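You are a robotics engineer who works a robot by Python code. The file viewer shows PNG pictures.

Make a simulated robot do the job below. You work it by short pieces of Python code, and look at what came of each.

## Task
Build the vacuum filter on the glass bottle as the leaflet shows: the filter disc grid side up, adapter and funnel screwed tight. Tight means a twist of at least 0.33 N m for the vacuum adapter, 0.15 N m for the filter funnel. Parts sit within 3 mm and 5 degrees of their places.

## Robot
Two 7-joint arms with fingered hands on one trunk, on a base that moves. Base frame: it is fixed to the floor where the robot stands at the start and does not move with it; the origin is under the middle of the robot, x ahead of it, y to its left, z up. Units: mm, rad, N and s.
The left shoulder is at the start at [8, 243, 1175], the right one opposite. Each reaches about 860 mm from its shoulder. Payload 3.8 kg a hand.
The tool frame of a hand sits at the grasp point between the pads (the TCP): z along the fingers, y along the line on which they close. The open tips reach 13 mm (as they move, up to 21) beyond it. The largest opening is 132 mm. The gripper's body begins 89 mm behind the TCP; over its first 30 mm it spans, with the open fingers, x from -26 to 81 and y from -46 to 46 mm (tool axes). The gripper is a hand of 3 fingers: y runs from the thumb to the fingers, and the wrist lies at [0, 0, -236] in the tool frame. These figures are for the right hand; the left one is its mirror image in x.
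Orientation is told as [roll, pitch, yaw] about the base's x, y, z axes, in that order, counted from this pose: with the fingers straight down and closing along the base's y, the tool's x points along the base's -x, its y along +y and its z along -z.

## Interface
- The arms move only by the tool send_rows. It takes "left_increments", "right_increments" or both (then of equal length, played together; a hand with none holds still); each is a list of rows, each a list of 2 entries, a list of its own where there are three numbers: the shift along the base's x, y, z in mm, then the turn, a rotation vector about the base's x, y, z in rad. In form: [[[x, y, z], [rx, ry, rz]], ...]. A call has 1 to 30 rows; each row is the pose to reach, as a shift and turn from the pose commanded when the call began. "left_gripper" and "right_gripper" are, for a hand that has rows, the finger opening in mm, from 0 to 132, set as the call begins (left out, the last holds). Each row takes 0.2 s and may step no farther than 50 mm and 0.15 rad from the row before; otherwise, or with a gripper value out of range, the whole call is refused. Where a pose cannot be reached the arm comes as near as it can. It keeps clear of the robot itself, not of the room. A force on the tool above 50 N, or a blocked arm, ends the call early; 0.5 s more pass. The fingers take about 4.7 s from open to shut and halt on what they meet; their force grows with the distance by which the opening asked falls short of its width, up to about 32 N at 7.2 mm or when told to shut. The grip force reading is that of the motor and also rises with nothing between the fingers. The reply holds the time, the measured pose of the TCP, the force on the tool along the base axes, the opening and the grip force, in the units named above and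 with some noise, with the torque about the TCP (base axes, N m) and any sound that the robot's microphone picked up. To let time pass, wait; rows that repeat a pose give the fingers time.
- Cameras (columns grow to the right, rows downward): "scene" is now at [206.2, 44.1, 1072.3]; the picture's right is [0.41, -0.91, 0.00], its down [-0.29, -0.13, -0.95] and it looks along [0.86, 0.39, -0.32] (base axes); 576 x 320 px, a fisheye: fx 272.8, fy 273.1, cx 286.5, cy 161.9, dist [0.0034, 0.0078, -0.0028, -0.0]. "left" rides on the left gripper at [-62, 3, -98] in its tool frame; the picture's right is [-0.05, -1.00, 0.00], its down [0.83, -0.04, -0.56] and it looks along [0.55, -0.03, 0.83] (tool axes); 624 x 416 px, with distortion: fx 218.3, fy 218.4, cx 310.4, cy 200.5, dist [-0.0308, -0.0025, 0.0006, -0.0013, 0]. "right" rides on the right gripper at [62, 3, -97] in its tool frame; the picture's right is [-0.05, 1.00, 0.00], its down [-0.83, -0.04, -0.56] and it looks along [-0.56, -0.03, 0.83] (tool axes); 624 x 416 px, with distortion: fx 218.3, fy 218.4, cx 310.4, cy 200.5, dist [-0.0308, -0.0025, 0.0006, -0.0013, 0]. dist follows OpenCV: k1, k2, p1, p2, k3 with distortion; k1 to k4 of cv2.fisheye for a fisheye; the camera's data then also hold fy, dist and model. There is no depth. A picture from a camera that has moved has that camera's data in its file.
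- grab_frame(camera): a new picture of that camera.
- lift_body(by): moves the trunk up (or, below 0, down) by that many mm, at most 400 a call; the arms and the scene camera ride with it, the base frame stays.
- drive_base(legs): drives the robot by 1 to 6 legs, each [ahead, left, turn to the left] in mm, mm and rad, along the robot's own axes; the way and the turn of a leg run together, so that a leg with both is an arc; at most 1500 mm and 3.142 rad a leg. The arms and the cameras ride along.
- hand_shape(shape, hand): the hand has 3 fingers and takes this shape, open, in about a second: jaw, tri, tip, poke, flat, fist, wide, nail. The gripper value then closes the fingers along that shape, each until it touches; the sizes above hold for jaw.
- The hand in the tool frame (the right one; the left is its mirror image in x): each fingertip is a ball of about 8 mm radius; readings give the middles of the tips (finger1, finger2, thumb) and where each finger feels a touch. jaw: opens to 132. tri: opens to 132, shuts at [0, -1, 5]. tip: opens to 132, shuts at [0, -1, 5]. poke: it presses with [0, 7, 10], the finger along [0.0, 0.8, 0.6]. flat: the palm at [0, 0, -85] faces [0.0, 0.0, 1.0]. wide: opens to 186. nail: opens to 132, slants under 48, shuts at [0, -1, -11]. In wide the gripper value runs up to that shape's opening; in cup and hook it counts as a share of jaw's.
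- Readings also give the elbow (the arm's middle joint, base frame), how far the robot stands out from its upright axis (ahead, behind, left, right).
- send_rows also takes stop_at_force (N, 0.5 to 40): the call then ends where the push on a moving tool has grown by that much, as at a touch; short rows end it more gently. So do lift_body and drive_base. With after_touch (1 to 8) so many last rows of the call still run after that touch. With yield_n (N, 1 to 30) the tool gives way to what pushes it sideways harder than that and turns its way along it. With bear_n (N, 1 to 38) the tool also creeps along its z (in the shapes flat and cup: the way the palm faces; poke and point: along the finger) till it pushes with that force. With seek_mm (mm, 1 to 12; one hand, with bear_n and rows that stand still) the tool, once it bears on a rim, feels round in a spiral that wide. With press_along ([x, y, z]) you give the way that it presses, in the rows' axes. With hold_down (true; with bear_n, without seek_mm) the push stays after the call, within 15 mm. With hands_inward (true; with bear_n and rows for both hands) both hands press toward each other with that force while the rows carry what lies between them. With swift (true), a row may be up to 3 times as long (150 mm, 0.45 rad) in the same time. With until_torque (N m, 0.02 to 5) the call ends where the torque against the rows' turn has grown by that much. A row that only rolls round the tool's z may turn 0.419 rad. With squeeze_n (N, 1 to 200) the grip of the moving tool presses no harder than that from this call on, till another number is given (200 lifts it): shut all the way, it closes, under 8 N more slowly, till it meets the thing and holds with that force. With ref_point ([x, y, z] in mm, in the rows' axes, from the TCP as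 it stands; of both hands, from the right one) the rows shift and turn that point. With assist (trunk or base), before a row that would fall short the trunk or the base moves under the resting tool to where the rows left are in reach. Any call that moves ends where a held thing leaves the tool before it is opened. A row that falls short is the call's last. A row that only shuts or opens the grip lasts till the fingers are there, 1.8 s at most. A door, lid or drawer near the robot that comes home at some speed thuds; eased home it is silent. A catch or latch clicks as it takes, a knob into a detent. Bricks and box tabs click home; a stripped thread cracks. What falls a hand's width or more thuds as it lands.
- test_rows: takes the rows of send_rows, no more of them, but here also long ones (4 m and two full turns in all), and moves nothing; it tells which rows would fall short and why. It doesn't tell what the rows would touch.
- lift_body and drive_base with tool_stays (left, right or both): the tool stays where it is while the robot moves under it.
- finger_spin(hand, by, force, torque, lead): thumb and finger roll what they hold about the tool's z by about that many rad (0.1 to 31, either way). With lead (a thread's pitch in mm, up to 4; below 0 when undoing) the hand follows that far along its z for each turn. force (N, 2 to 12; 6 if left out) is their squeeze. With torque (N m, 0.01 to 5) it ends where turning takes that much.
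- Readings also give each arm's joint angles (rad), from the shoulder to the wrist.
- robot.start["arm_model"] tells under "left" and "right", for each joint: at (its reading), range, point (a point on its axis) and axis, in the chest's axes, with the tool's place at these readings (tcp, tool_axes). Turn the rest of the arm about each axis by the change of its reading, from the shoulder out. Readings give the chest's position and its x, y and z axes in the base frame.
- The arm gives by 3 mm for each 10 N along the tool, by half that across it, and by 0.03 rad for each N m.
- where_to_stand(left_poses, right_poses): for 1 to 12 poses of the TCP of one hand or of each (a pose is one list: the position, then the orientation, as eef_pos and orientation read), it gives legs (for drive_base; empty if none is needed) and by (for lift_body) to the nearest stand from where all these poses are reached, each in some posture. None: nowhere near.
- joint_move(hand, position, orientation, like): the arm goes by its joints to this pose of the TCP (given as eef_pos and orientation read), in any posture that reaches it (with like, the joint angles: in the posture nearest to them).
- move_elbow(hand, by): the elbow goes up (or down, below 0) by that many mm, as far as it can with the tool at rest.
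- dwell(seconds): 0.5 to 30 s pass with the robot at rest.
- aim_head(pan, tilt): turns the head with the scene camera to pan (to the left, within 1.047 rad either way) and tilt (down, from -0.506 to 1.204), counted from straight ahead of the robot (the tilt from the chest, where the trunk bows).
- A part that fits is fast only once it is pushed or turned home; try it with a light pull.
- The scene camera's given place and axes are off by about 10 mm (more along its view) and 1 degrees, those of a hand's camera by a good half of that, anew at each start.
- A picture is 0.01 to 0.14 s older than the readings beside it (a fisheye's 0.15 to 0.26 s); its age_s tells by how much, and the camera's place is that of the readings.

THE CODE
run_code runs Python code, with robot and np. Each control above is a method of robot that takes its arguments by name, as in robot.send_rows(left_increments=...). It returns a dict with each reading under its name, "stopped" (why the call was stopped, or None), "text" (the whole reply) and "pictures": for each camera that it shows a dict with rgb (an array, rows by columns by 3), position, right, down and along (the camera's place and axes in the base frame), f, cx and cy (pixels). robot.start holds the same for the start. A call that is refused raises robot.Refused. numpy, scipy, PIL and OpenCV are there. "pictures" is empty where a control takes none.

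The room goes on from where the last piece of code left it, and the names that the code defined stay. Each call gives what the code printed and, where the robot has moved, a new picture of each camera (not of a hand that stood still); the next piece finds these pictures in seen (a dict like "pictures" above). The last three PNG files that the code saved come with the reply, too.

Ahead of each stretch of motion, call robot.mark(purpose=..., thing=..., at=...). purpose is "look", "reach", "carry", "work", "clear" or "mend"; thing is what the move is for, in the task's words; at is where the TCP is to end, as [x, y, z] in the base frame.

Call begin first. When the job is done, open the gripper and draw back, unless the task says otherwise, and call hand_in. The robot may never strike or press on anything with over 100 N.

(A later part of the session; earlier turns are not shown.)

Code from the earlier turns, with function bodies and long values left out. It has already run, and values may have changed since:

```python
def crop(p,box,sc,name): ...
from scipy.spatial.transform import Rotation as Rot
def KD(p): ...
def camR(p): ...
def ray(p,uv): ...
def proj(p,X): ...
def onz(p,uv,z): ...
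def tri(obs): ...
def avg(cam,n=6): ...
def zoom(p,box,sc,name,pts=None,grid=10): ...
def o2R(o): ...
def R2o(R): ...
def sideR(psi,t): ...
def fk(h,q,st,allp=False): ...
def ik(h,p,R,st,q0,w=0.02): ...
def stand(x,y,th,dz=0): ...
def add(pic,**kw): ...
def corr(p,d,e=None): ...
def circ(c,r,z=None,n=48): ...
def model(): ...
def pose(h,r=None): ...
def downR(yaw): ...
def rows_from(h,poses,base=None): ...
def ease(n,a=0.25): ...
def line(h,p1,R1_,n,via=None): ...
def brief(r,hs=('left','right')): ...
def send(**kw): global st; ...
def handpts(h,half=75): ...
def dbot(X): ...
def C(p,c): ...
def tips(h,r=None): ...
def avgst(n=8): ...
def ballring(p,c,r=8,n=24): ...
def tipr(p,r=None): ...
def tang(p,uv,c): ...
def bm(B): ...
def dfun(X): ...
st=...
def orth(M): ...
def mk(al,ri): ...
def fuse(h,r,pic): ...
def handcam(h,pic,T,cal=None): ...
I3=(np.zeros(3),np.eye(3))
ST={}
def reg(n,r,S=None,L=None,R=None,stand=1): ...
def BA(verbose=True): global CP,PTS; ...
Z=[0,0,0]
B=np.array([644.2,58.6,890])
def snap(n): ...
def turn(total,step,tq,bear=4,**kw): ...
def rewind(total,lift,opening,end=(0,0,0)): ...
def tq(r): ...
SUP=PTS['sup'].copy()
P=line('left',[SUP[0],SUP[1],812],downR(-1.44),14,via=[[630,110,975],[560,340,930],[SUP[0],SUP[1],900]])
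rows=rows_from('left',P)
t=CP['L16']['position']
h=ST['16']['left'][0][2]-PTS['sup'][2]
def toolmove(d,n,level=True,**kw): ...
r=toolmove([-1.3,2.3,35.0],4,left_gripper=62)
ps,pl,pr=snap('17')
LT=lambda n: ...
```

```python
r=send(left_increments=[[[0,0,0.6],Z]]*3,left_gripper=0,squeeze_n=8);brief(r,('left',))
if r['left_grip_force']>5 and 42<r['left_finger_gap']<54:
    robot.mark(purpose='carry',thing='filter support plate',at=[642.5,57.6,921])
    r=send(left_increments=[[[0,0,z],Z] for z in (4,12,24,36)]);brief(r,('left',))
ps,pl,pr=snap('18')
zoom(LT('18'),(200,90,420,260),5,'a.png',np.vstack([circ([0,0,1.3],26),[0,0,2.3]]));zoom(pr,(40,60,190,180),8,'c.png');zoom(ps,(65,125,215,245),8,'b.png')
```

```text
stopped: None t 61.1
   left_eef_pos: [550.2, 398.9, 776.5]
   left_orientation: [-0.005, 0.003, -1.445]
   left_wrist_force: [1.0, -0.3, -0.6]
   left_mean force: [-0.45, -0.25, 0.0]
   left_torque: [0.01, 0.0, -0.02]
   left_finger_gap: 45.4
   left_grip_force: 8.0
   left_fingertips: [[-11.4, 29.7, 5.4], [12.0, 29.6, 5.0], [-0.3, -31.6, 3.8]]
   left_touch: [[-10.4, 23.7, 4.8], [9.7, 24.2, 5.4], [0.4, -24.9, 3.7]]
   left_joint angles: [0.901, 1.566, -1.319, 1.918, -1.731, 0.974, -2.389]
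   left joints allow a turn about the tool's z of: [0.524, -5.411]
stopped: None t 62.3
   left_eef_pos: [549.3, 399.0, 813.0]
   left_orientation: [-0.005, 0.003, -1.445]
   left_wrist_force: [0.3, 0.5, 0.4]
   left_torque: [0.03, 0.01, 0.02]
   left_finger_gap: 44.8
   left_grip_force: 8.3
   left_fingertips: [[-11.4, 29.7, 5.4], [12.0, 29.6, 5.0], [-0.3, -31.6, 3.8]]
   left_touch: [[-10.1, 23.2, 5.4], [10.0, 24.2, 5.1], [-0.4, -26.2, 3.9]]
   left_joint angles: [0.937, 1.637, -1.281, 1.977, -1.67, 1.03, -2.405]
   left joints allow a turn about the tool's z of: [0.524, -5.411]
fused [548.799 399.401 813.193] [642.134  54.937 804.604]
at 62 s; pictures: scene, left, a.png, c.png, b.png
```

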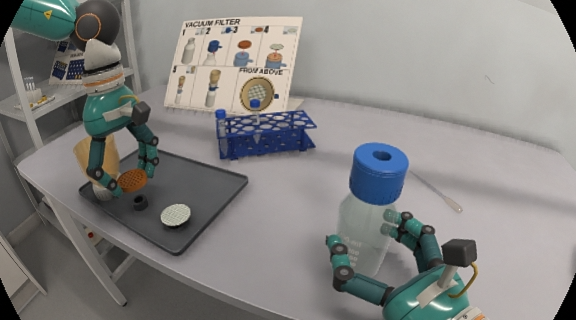

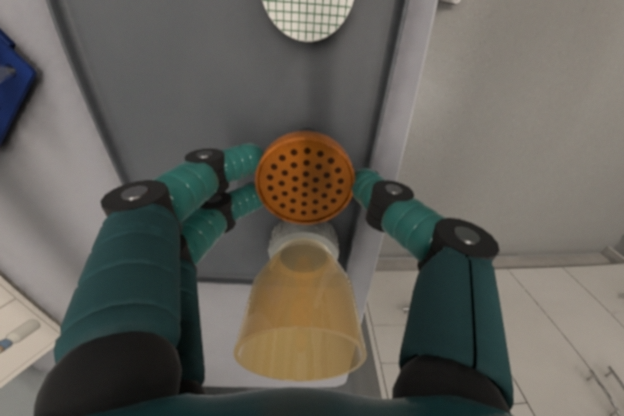

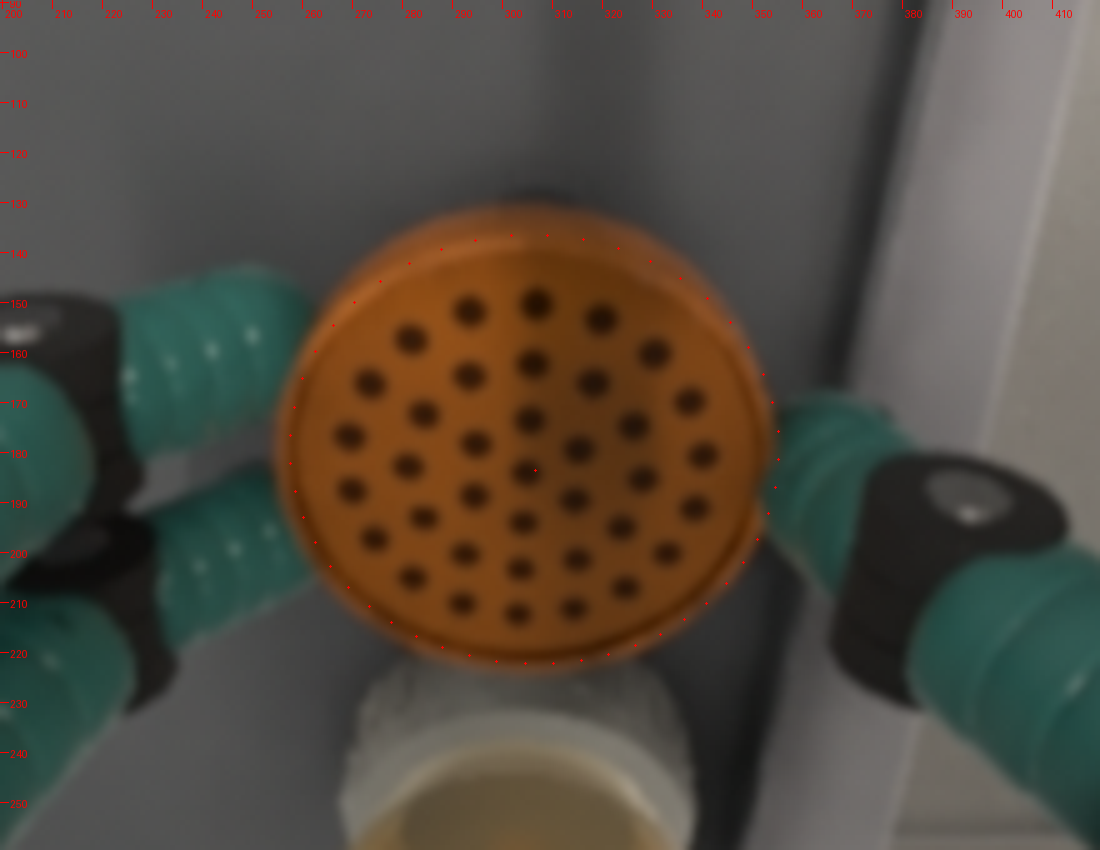

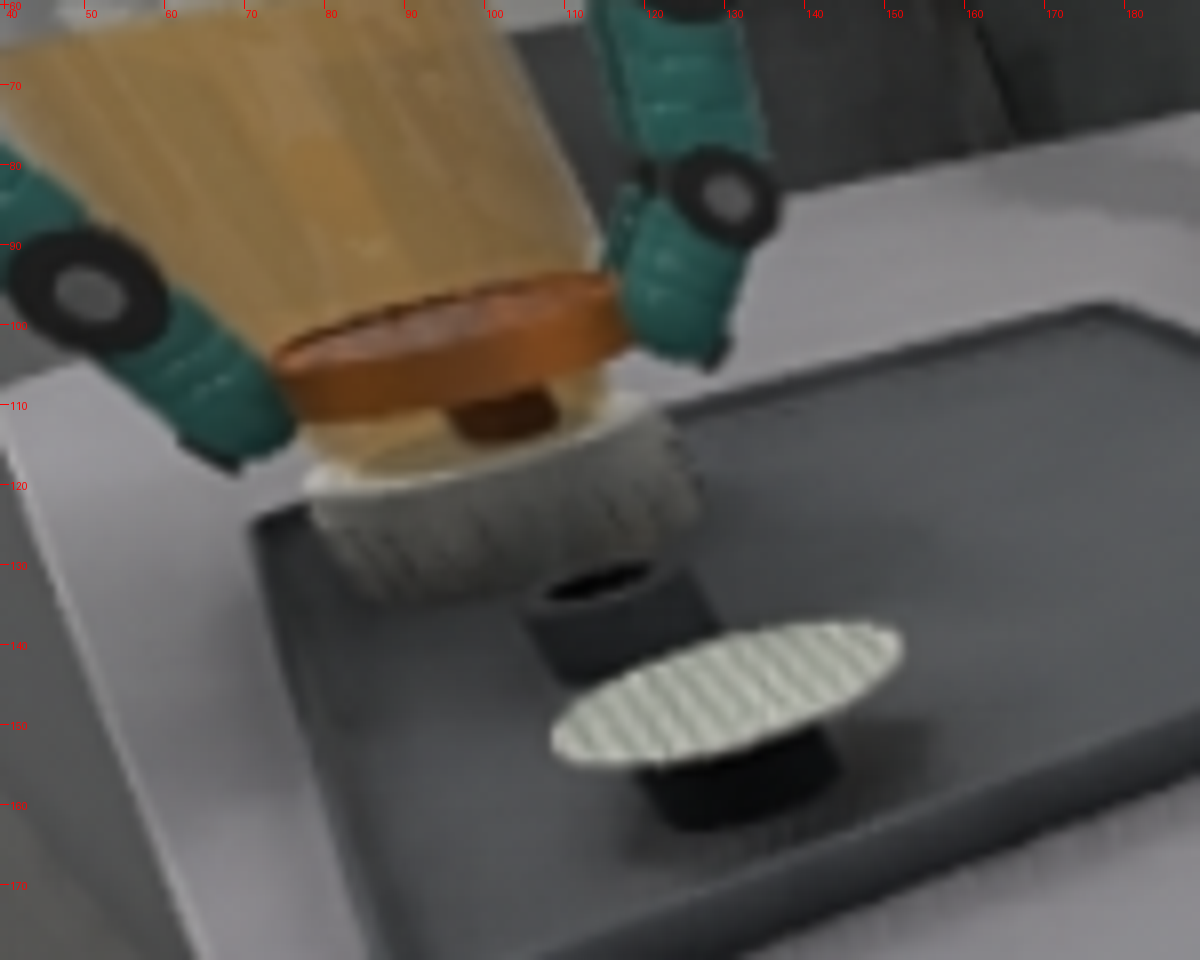

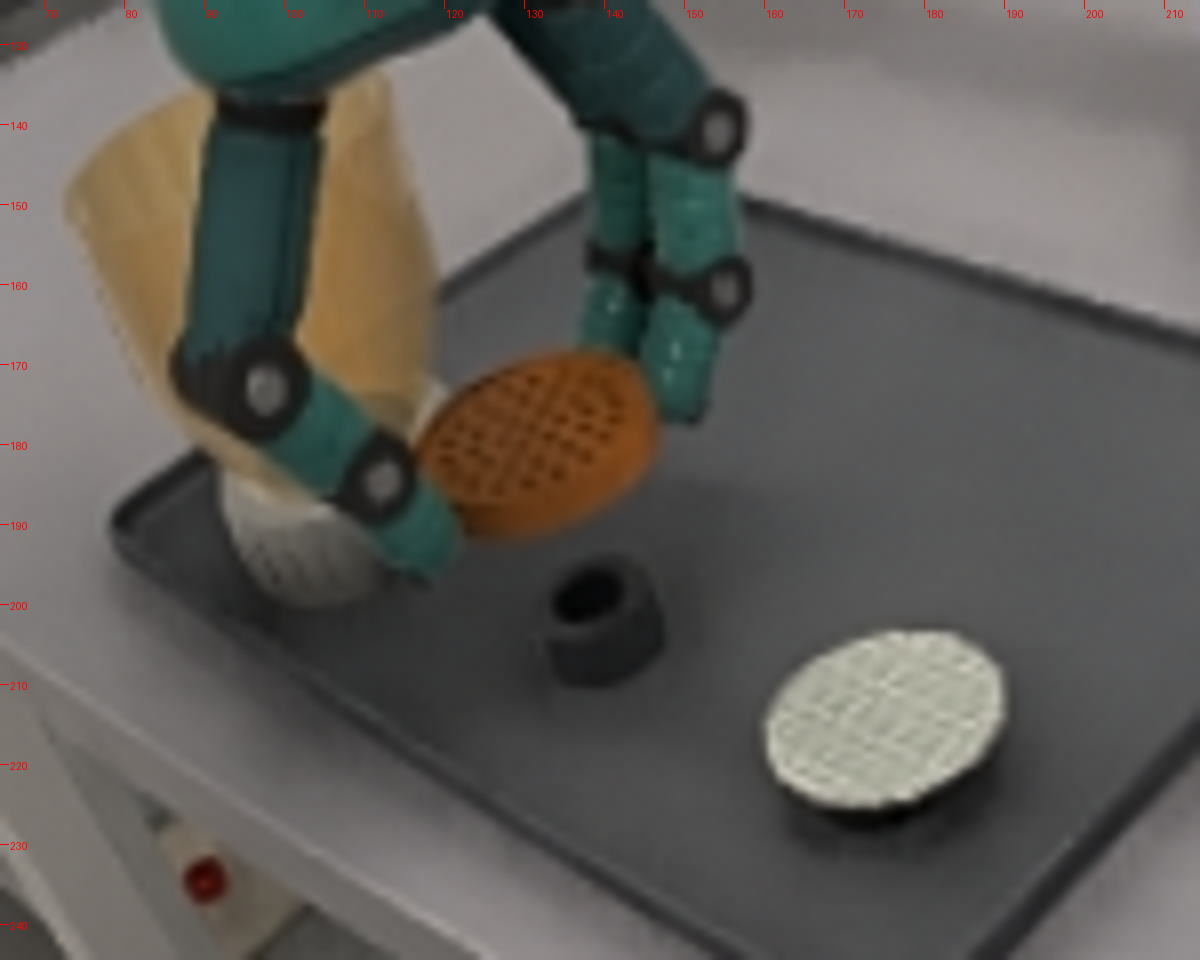

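```python
A=np.array([642.6,57.7,911.])
P=line('left',[A[0]-0.5,A[1],937],downR(-1.44),16,via=[[550,395,920],[570,320,960],[635,80,990],[642,58,985]])
print(np.array([p for p,R in P]).round())
rows=rows_from('left',P);t=robot.test_rows(left_increments=rows)['text'];print(t)
if t.startswith('every'):
    r=send(left_increments=rows);brief(r,('left',))
    ps,pl,pr=snap('19')
    t,R=ST['19']['left']
    def am(): return np.vstack([circ(A,26.5),circ(A,9.3),circ(A,28,872.5)])
    M=np.vstack([np.vstack([circ([0,.6,1.3],26),circ([0,.6,9.5],26)])@R.T+t,am()])
    zoom(pl,(200,70,420,260),5,'a.png',M);zoom(ps,(320,90,450,220),8,'b.png',M)
    zoom(C(ST['18']['pics']['S'],'scene'),(320,90,450,220),8,'c.png',am())
```

```text
[[549. 399. 818.]
 [550. 397. 832.]
 [551. 392. 854.]
 [555. 376. 882.]
 [562. 350. 908.]
 [571. 319. 926.]
 [580. 286. 941.]
 [589. 251. 952.]
 [598. 216. 960.]
 [608. 181. 967.]
 [618. 145. 971.]
 [628. 109. 973.]
 [636.  78. 969.]
 [641.  61. 955.]
 [642.  58. 942.]
 [642.  58. 937.]]
every row is in reach
left fingertips at the last pose, as now bent (base frame): [[674.0, 49.0, 933.0], [671.0, 73.0, 933.0], [611.0, 53.0, 933.0]]
stopped: None t 66.0
   left_eef_pos: [644.1, 57.0, 937.7]
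   left_orientation: [0.004, -0.005, -1.435]
   left_wrist_force: [-0.4, -0.2, -0.1]
   left_torque: [0.02, -0.01, -0.01]
   left_finger_gap: 44.8
   left_grip_force: 8.5
   left_fingertips: [[-11.4, 29.7, 5.4], [12.0, 29.6, 5.0], [-0.3, -31.6, 3.8]]
   left_touch: [[-9.9, 24.7, 4.7], [10.2, 24.0, 5.2], [0.0, -26.0, 3.7]]
   left_joint angles: [1.518, 0.815, -1.222, 1.817, -1.614, 1.56, -1.696]
   left joints allow a turn about the tool's z of: [1.222, -4.712]
fused [643.218  57.343 937.454] [642.043  54.98  804.629]
at 66 s; pictures: scene, left, a.png, b.png, c.png
```

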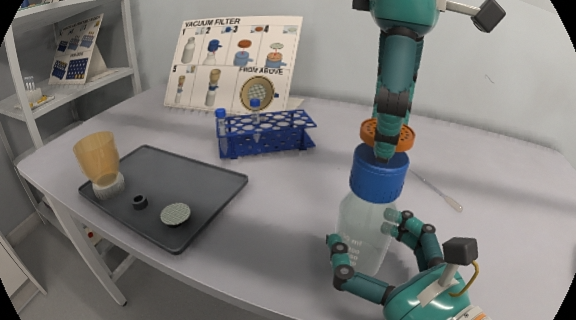

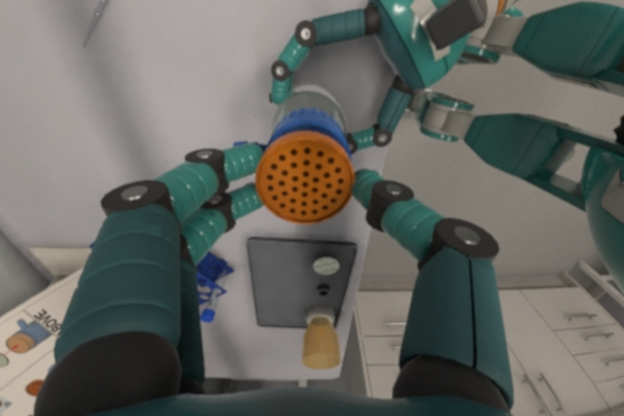

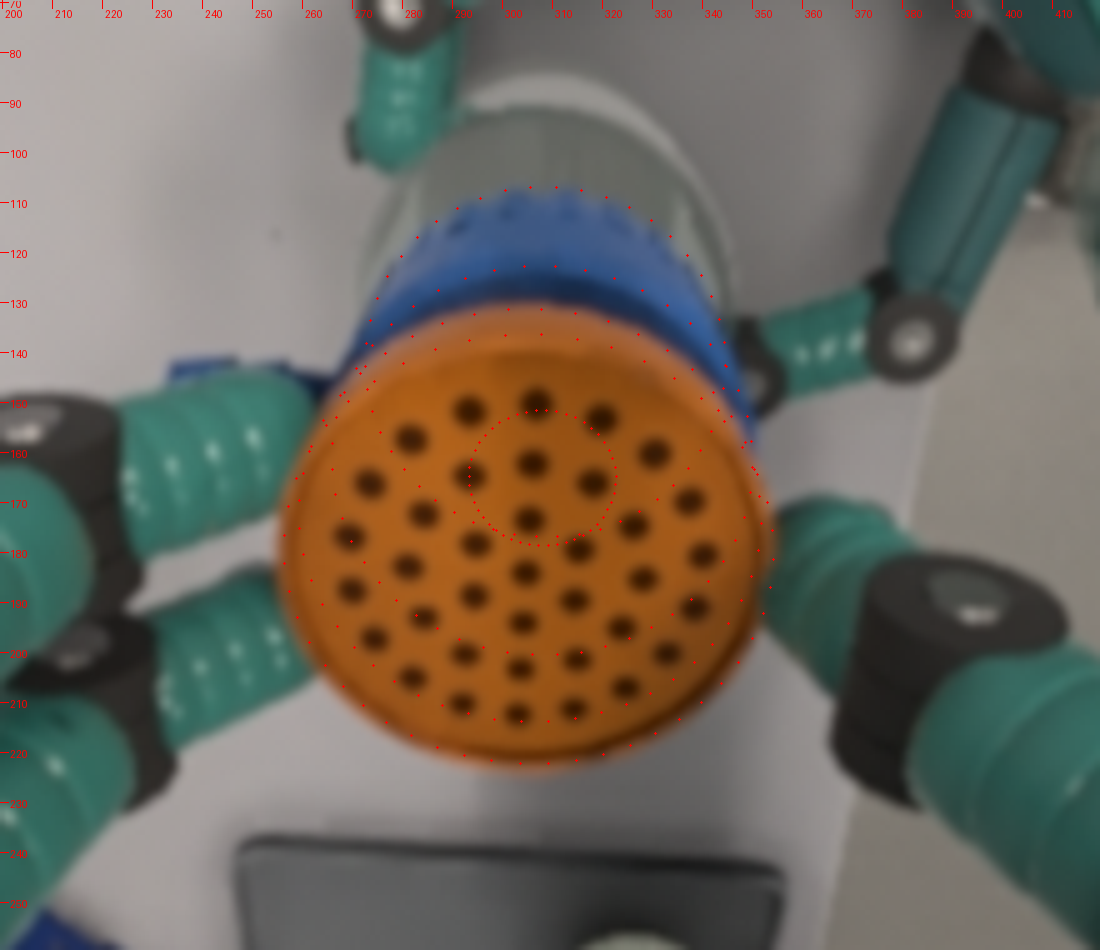

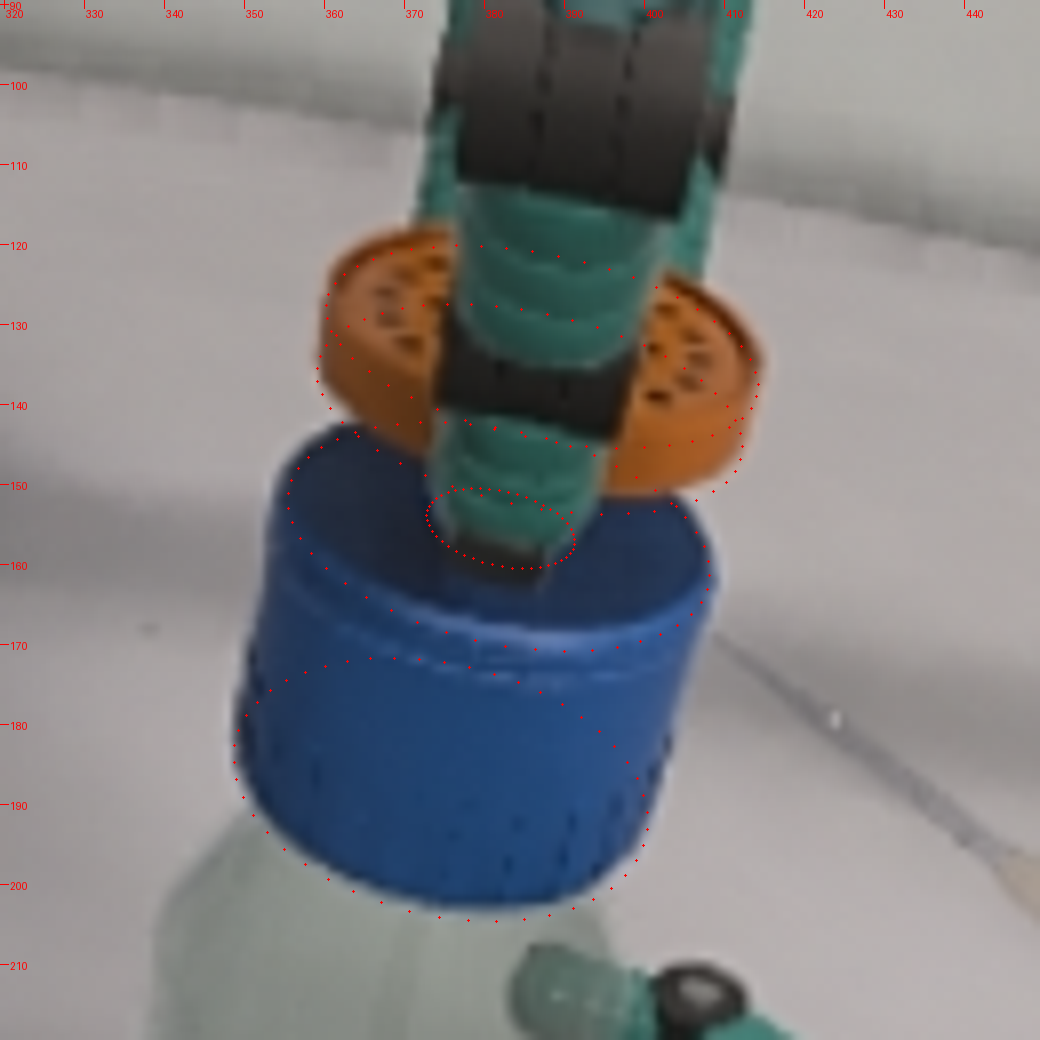

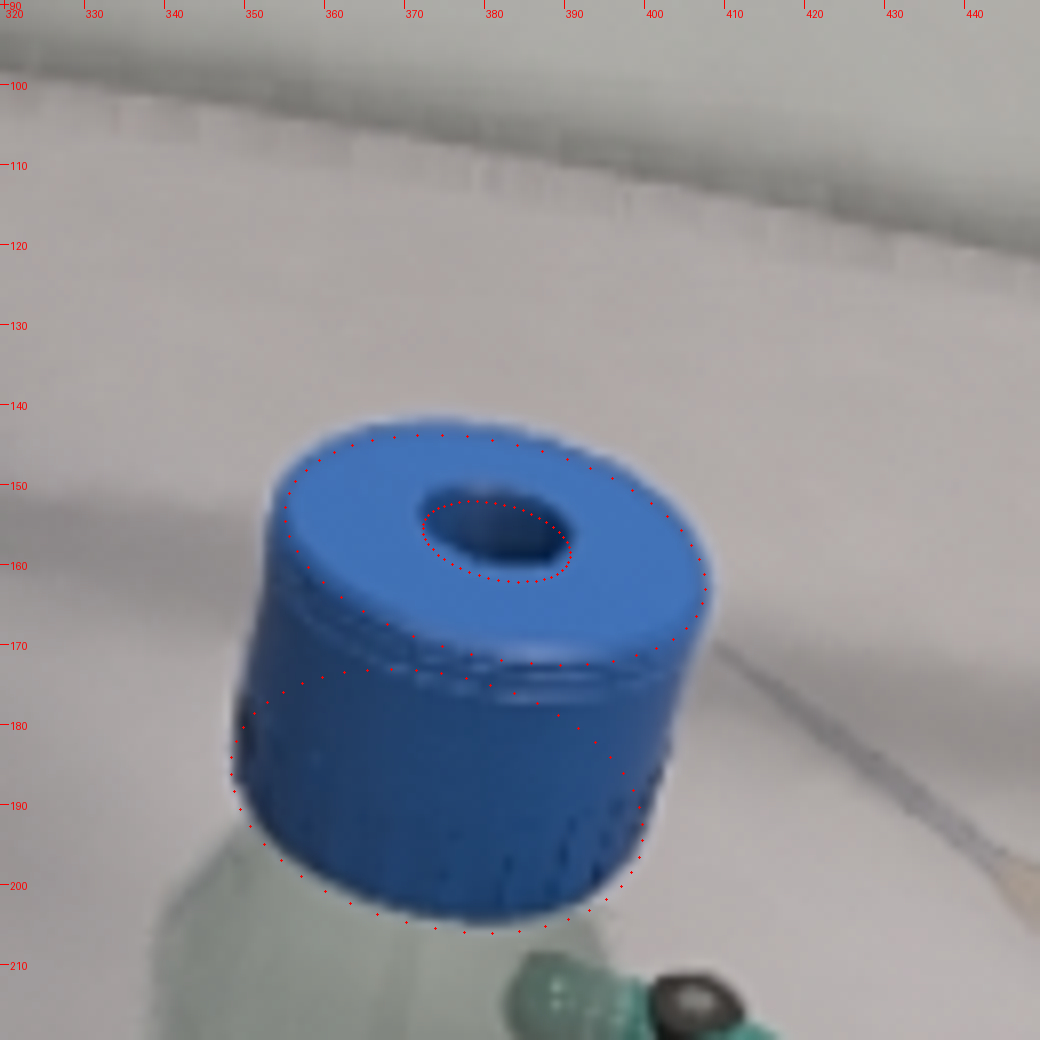

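```python
rows=[[[-0.9,0.5,-z],[-0.003,0.003,0]] for z in [3,6,8,10,12,14,15.5,16.5,17.5,18.5,19.5]]
r=send(left_increments=rows,stop_at_force=2.5);brief(r)
ps,pl,pr=snap('20')
t,R=ST['20']['left']
M=np.vstack([np.vstack([circ([0,.6,1.3],26),circ([0,.6,9.5],26)])@R.T+t,am()])
zoom(pl,(200,70,420,260),5,'a.png',M);zoom(ps,(320,90,450,220),8,'b.png')
```

```text
stopped: stopped in row 11 (left hand): the force on the tool changed by as much as was asked; the commanded pose now lies on the row's line, as far along as the tool got t 68.7
   left_eef_pos: [641.5, 57.1, 920.6]
   left_orientation: [0.003, -0.005, -1.44]
   left_wrist_force: [0.8, -0.5, 1.1]
   left_torque: [0.02, 0.0, -0.03]
   left_finger_gap: 45.2
   left_grip_force: 7.9
   left_fingertips: [[-11.4, 29.7, 5.4], [12.0, 29.6, 5.0], [-0.3, -31.6, 3.8]]
   left_touch: [[-9.9, 24.0, 5.3], [10.6, 24.7, 5.6], [0.2, -25.1, 5.0]]
   left_joint angles: [1.492, 0.806, -1.239, 1.815, -1.644, 1.536, -1.698]
   right_eef_pos: [641.4, 55.1, 804.6]
   right_orientation: [-0.037, 1.469, -2.281]
   right_wrist_force: [-0.1, 0.2, -0.9]
   right_torque: [0.03, 0.0, 0.0]
   right_finger_gap: 61.4
   right_grip_force: 29.8
   right_fingertips: [[11.8, 36.8, 5.3], [-12.8, 36.9, 5.0], [0.0, -41.7, 3.9]]
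   right_touch: [[12.2, 31.8, 4.8], [-11.9, 32.8, 4.9], [0.0, -36.1, 4.0]]
   right_joint angles: [0.293, 0.3, -0.756, 1.66, 1.004, -0.096, 0.867]
   left joints allow a turn about the tool's z of: [1.222, -4.712]
   stopped in row 11 (left hand): the force on the tool changed by as much as was asked; the commanded pose now lies on the row's line, as far along as the tool got
fused [641.913  57.735 920.275] [642.046  54.977 804.529]
at 69 s; pictures: scene, left, a.png, b.png
```

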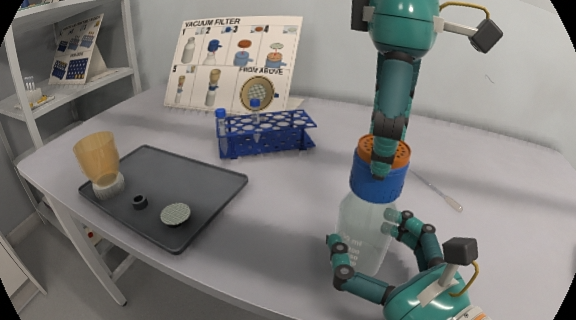

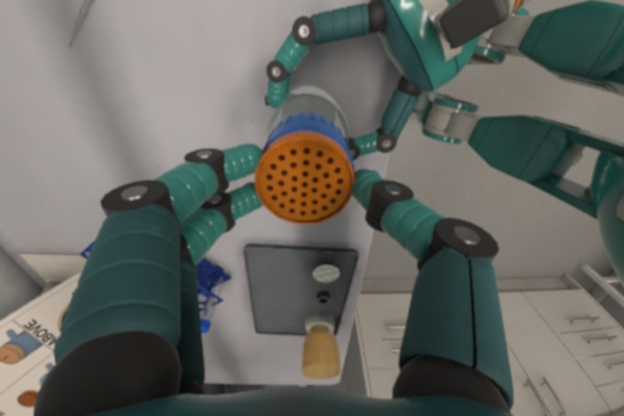

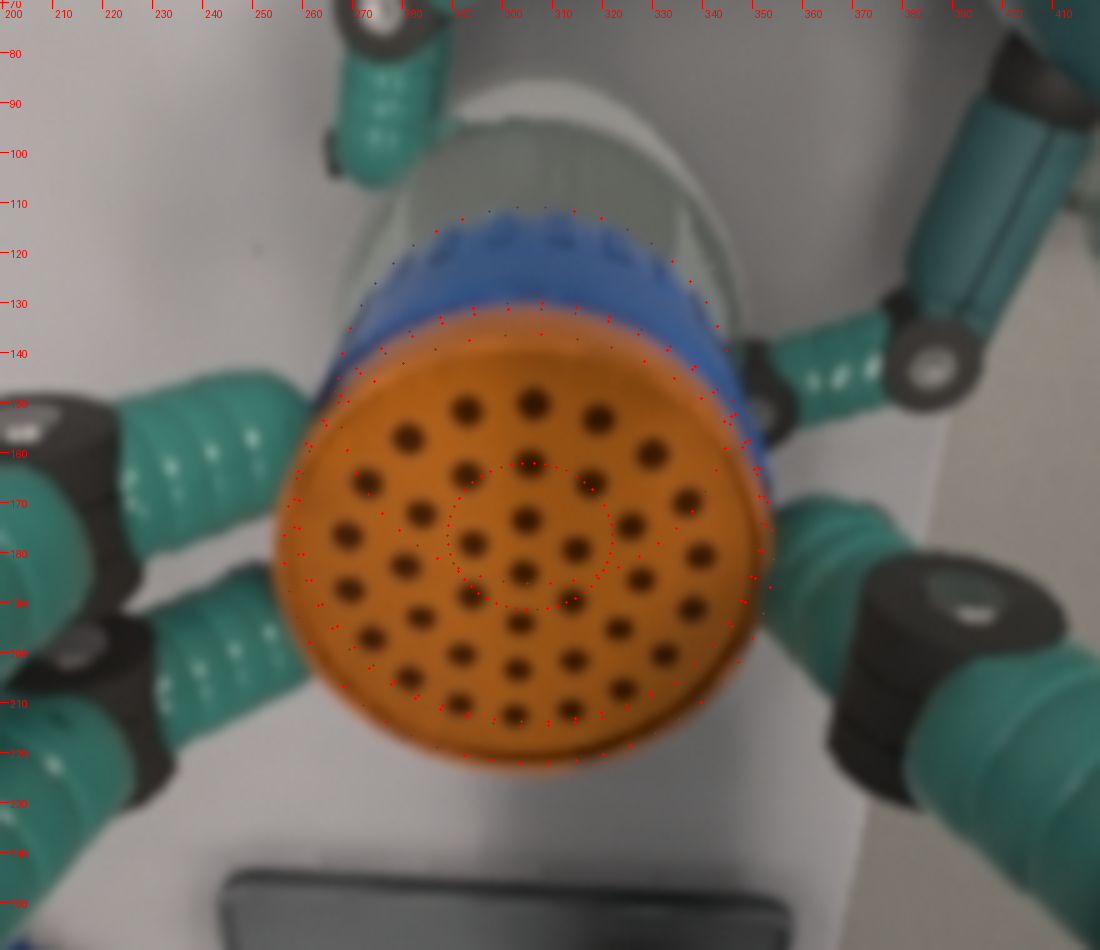

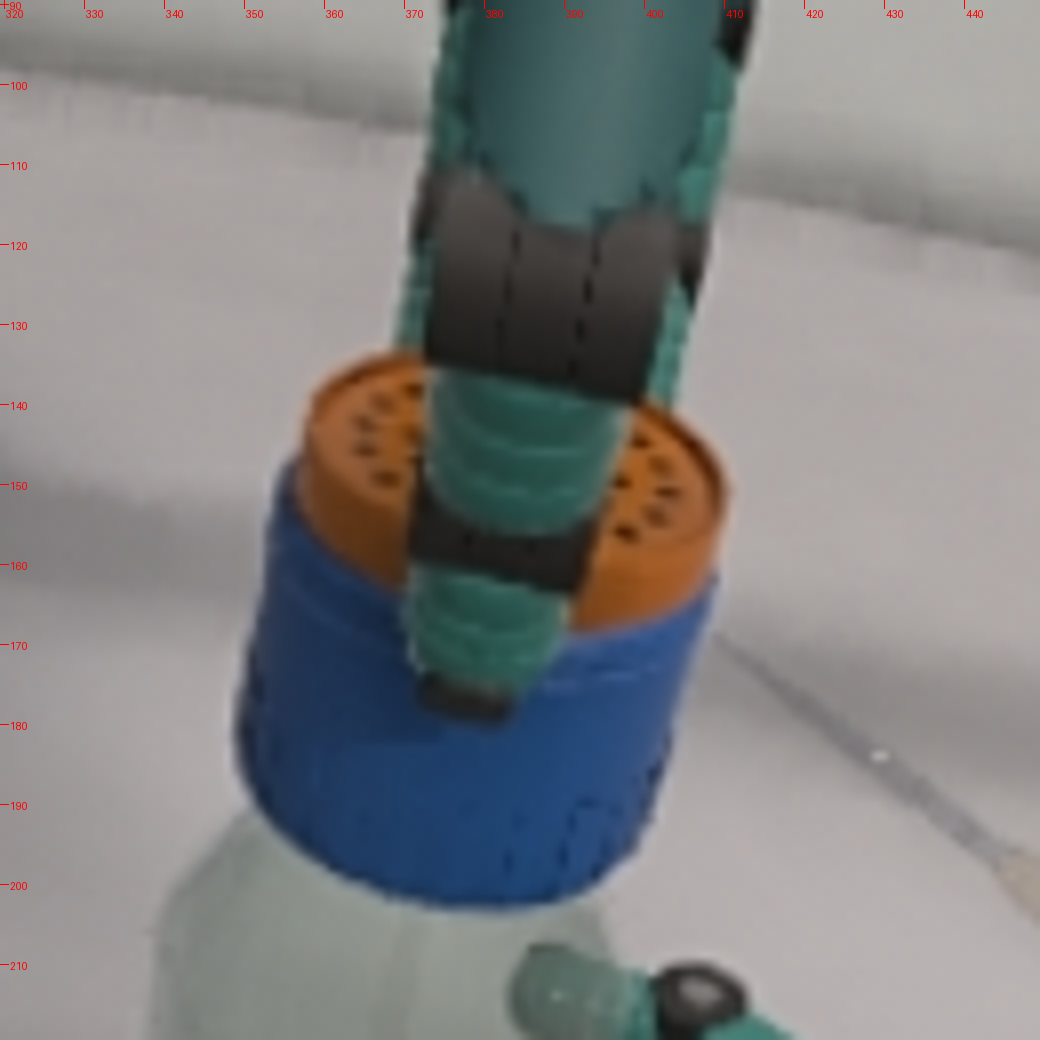

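```python
robot.mark(purpose='clear',thing='filter support plate',at=[642,57.5,946])
r=send(left_increments=[[Z,Z],[[0,0,6],Z],[[0,0,26],Z]],left_gripper=60);brief(r,('left',))
ps,pl,pr=snap('21')
SP=np.array([642.7,57.9,918.3])
M=np.vstack([circ(SP,26,919.3),circ(SP,26,911),SP,am()])
zoom(pl,(200,70,420,260),5,'a.png',M);zoom(ps,(320,90,450,220),8,'b.png')
```

```text
stopped: None t 70.5
   left_eef_pos: [641.4, 57.7, 946.2]
   left_orientation: [0.004, -0.005, -1.437]
   left_wrist_force: [-0.3, -0.4, -0.5]
   left_torque: [0.02, -0.01, 0.0]
   left_finger_gap: 59.1
   left_grip_force: 0.1
   left_fingertips: [[-12.1, 37.5, 5.2], [12.1, 38.0, 4.9], [0.1, -39.1, 4.0]]
   left_joint angles: [1.529, 0.82, -1.211, 1.824, -1.599, 1.573, -1.693]
   left joints allow a turn about the tool's z of: [1.222, -4.712]
fused [641.478  57.518 946.25 ] [642.11   54.981 804.631]
at 70 s; pictures: scene, left, a.png, b.png
```

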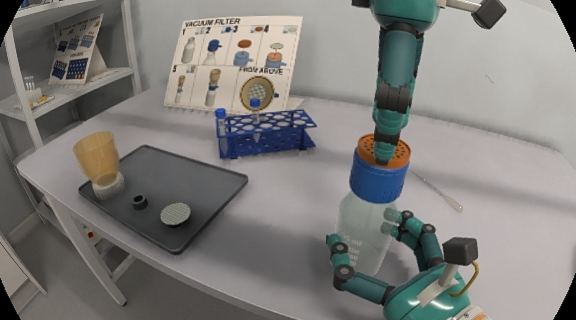

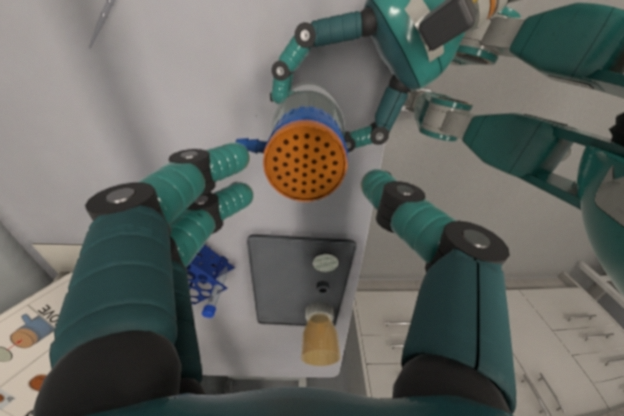

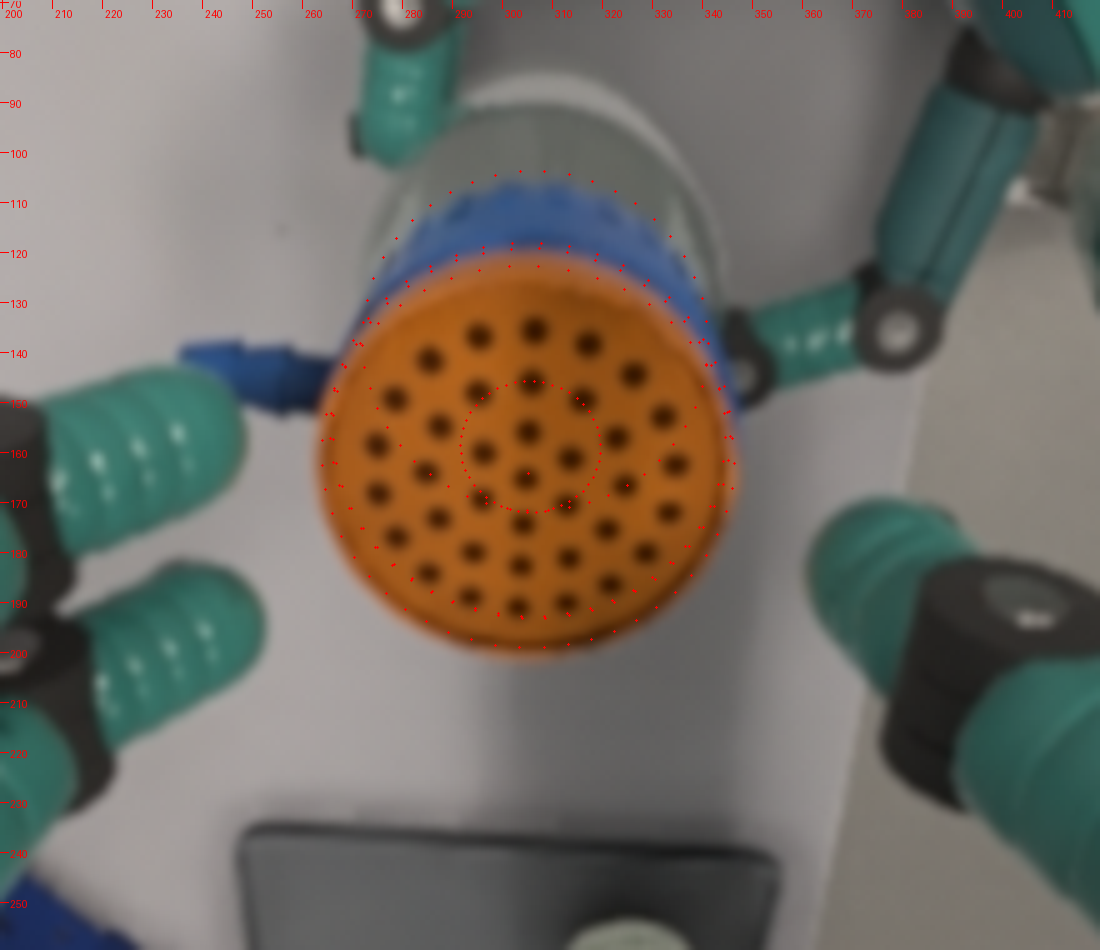

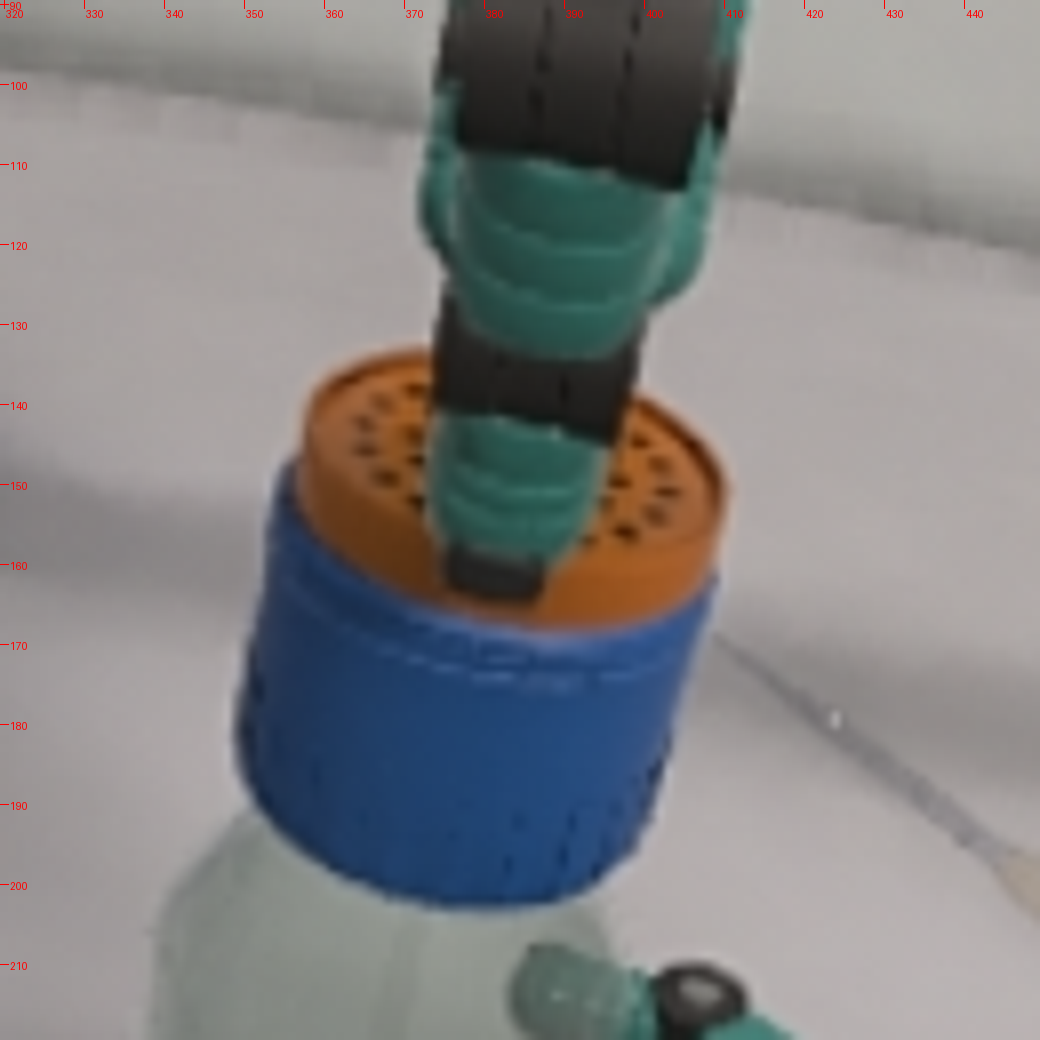

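```python
D=PTS['disc'].copy()
robot.mark(purpose='reach',thing='filter disc',at=[D[0],D[1],776])
P=line('left',[D[0]+1,D[1]-1,797],o2R([0.006,-0.006,-1.44]),13,via=[[630,110,975],[575,270,920],[D[0],D[1],880]])
rows=rows_from('left',P);t=robot.test_rows(left_increments=rows)['text'];print(t)
if t.startswith('every'):
    r=send(left_increments=rows,left_gripper=55);brief(r,('left',))
    ps,pl,pr=snap('22')
    zoom(pl,(200,70,420,260),5,'a.png',model());zoom(ps,(320,90,450,220),8,'b.png');zoom(pr,(60,70,200,190),8,'c.png',np.vstack([circ(D,23.5),tipr(pr)]))
```

```text
every row is in reach
left fingertips at the last pose, as now bent (base frame): [[604.0, 304.0, 793.0], [601.0, 328.0, 793.0], [527.0, 306.0, 793.0]]
stopped: None t 73.4
   left_eef_pos: [565.7, 311.5, 797.8]
   left_orientation: [0.002, -0.005, -1.437]
   left_wrist_force: [0.4, -0.5, -0.8]
   left_torque: [0.0, 0.0, 0.0]
   left_finger_gap: 53.9
   left_grip_force: 0.0
   left_fingertips: [[-11.9, 34.4, 6.3], [12.1, 35.5, 5.2], [-0.1, -36.0, 4.2]]
   left_joint angles: [1.002, 1.443, -1.279, 2.053, -1.819, 1.131, -2.112]
   left joints allow a turn about the tool's z of: [0.873, -5.236]
fused [564.689 311.966 797.772] [642.1    54.938 804.629]
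at 73 s; pictures: scene, left, a.png, b.png, c.png
```

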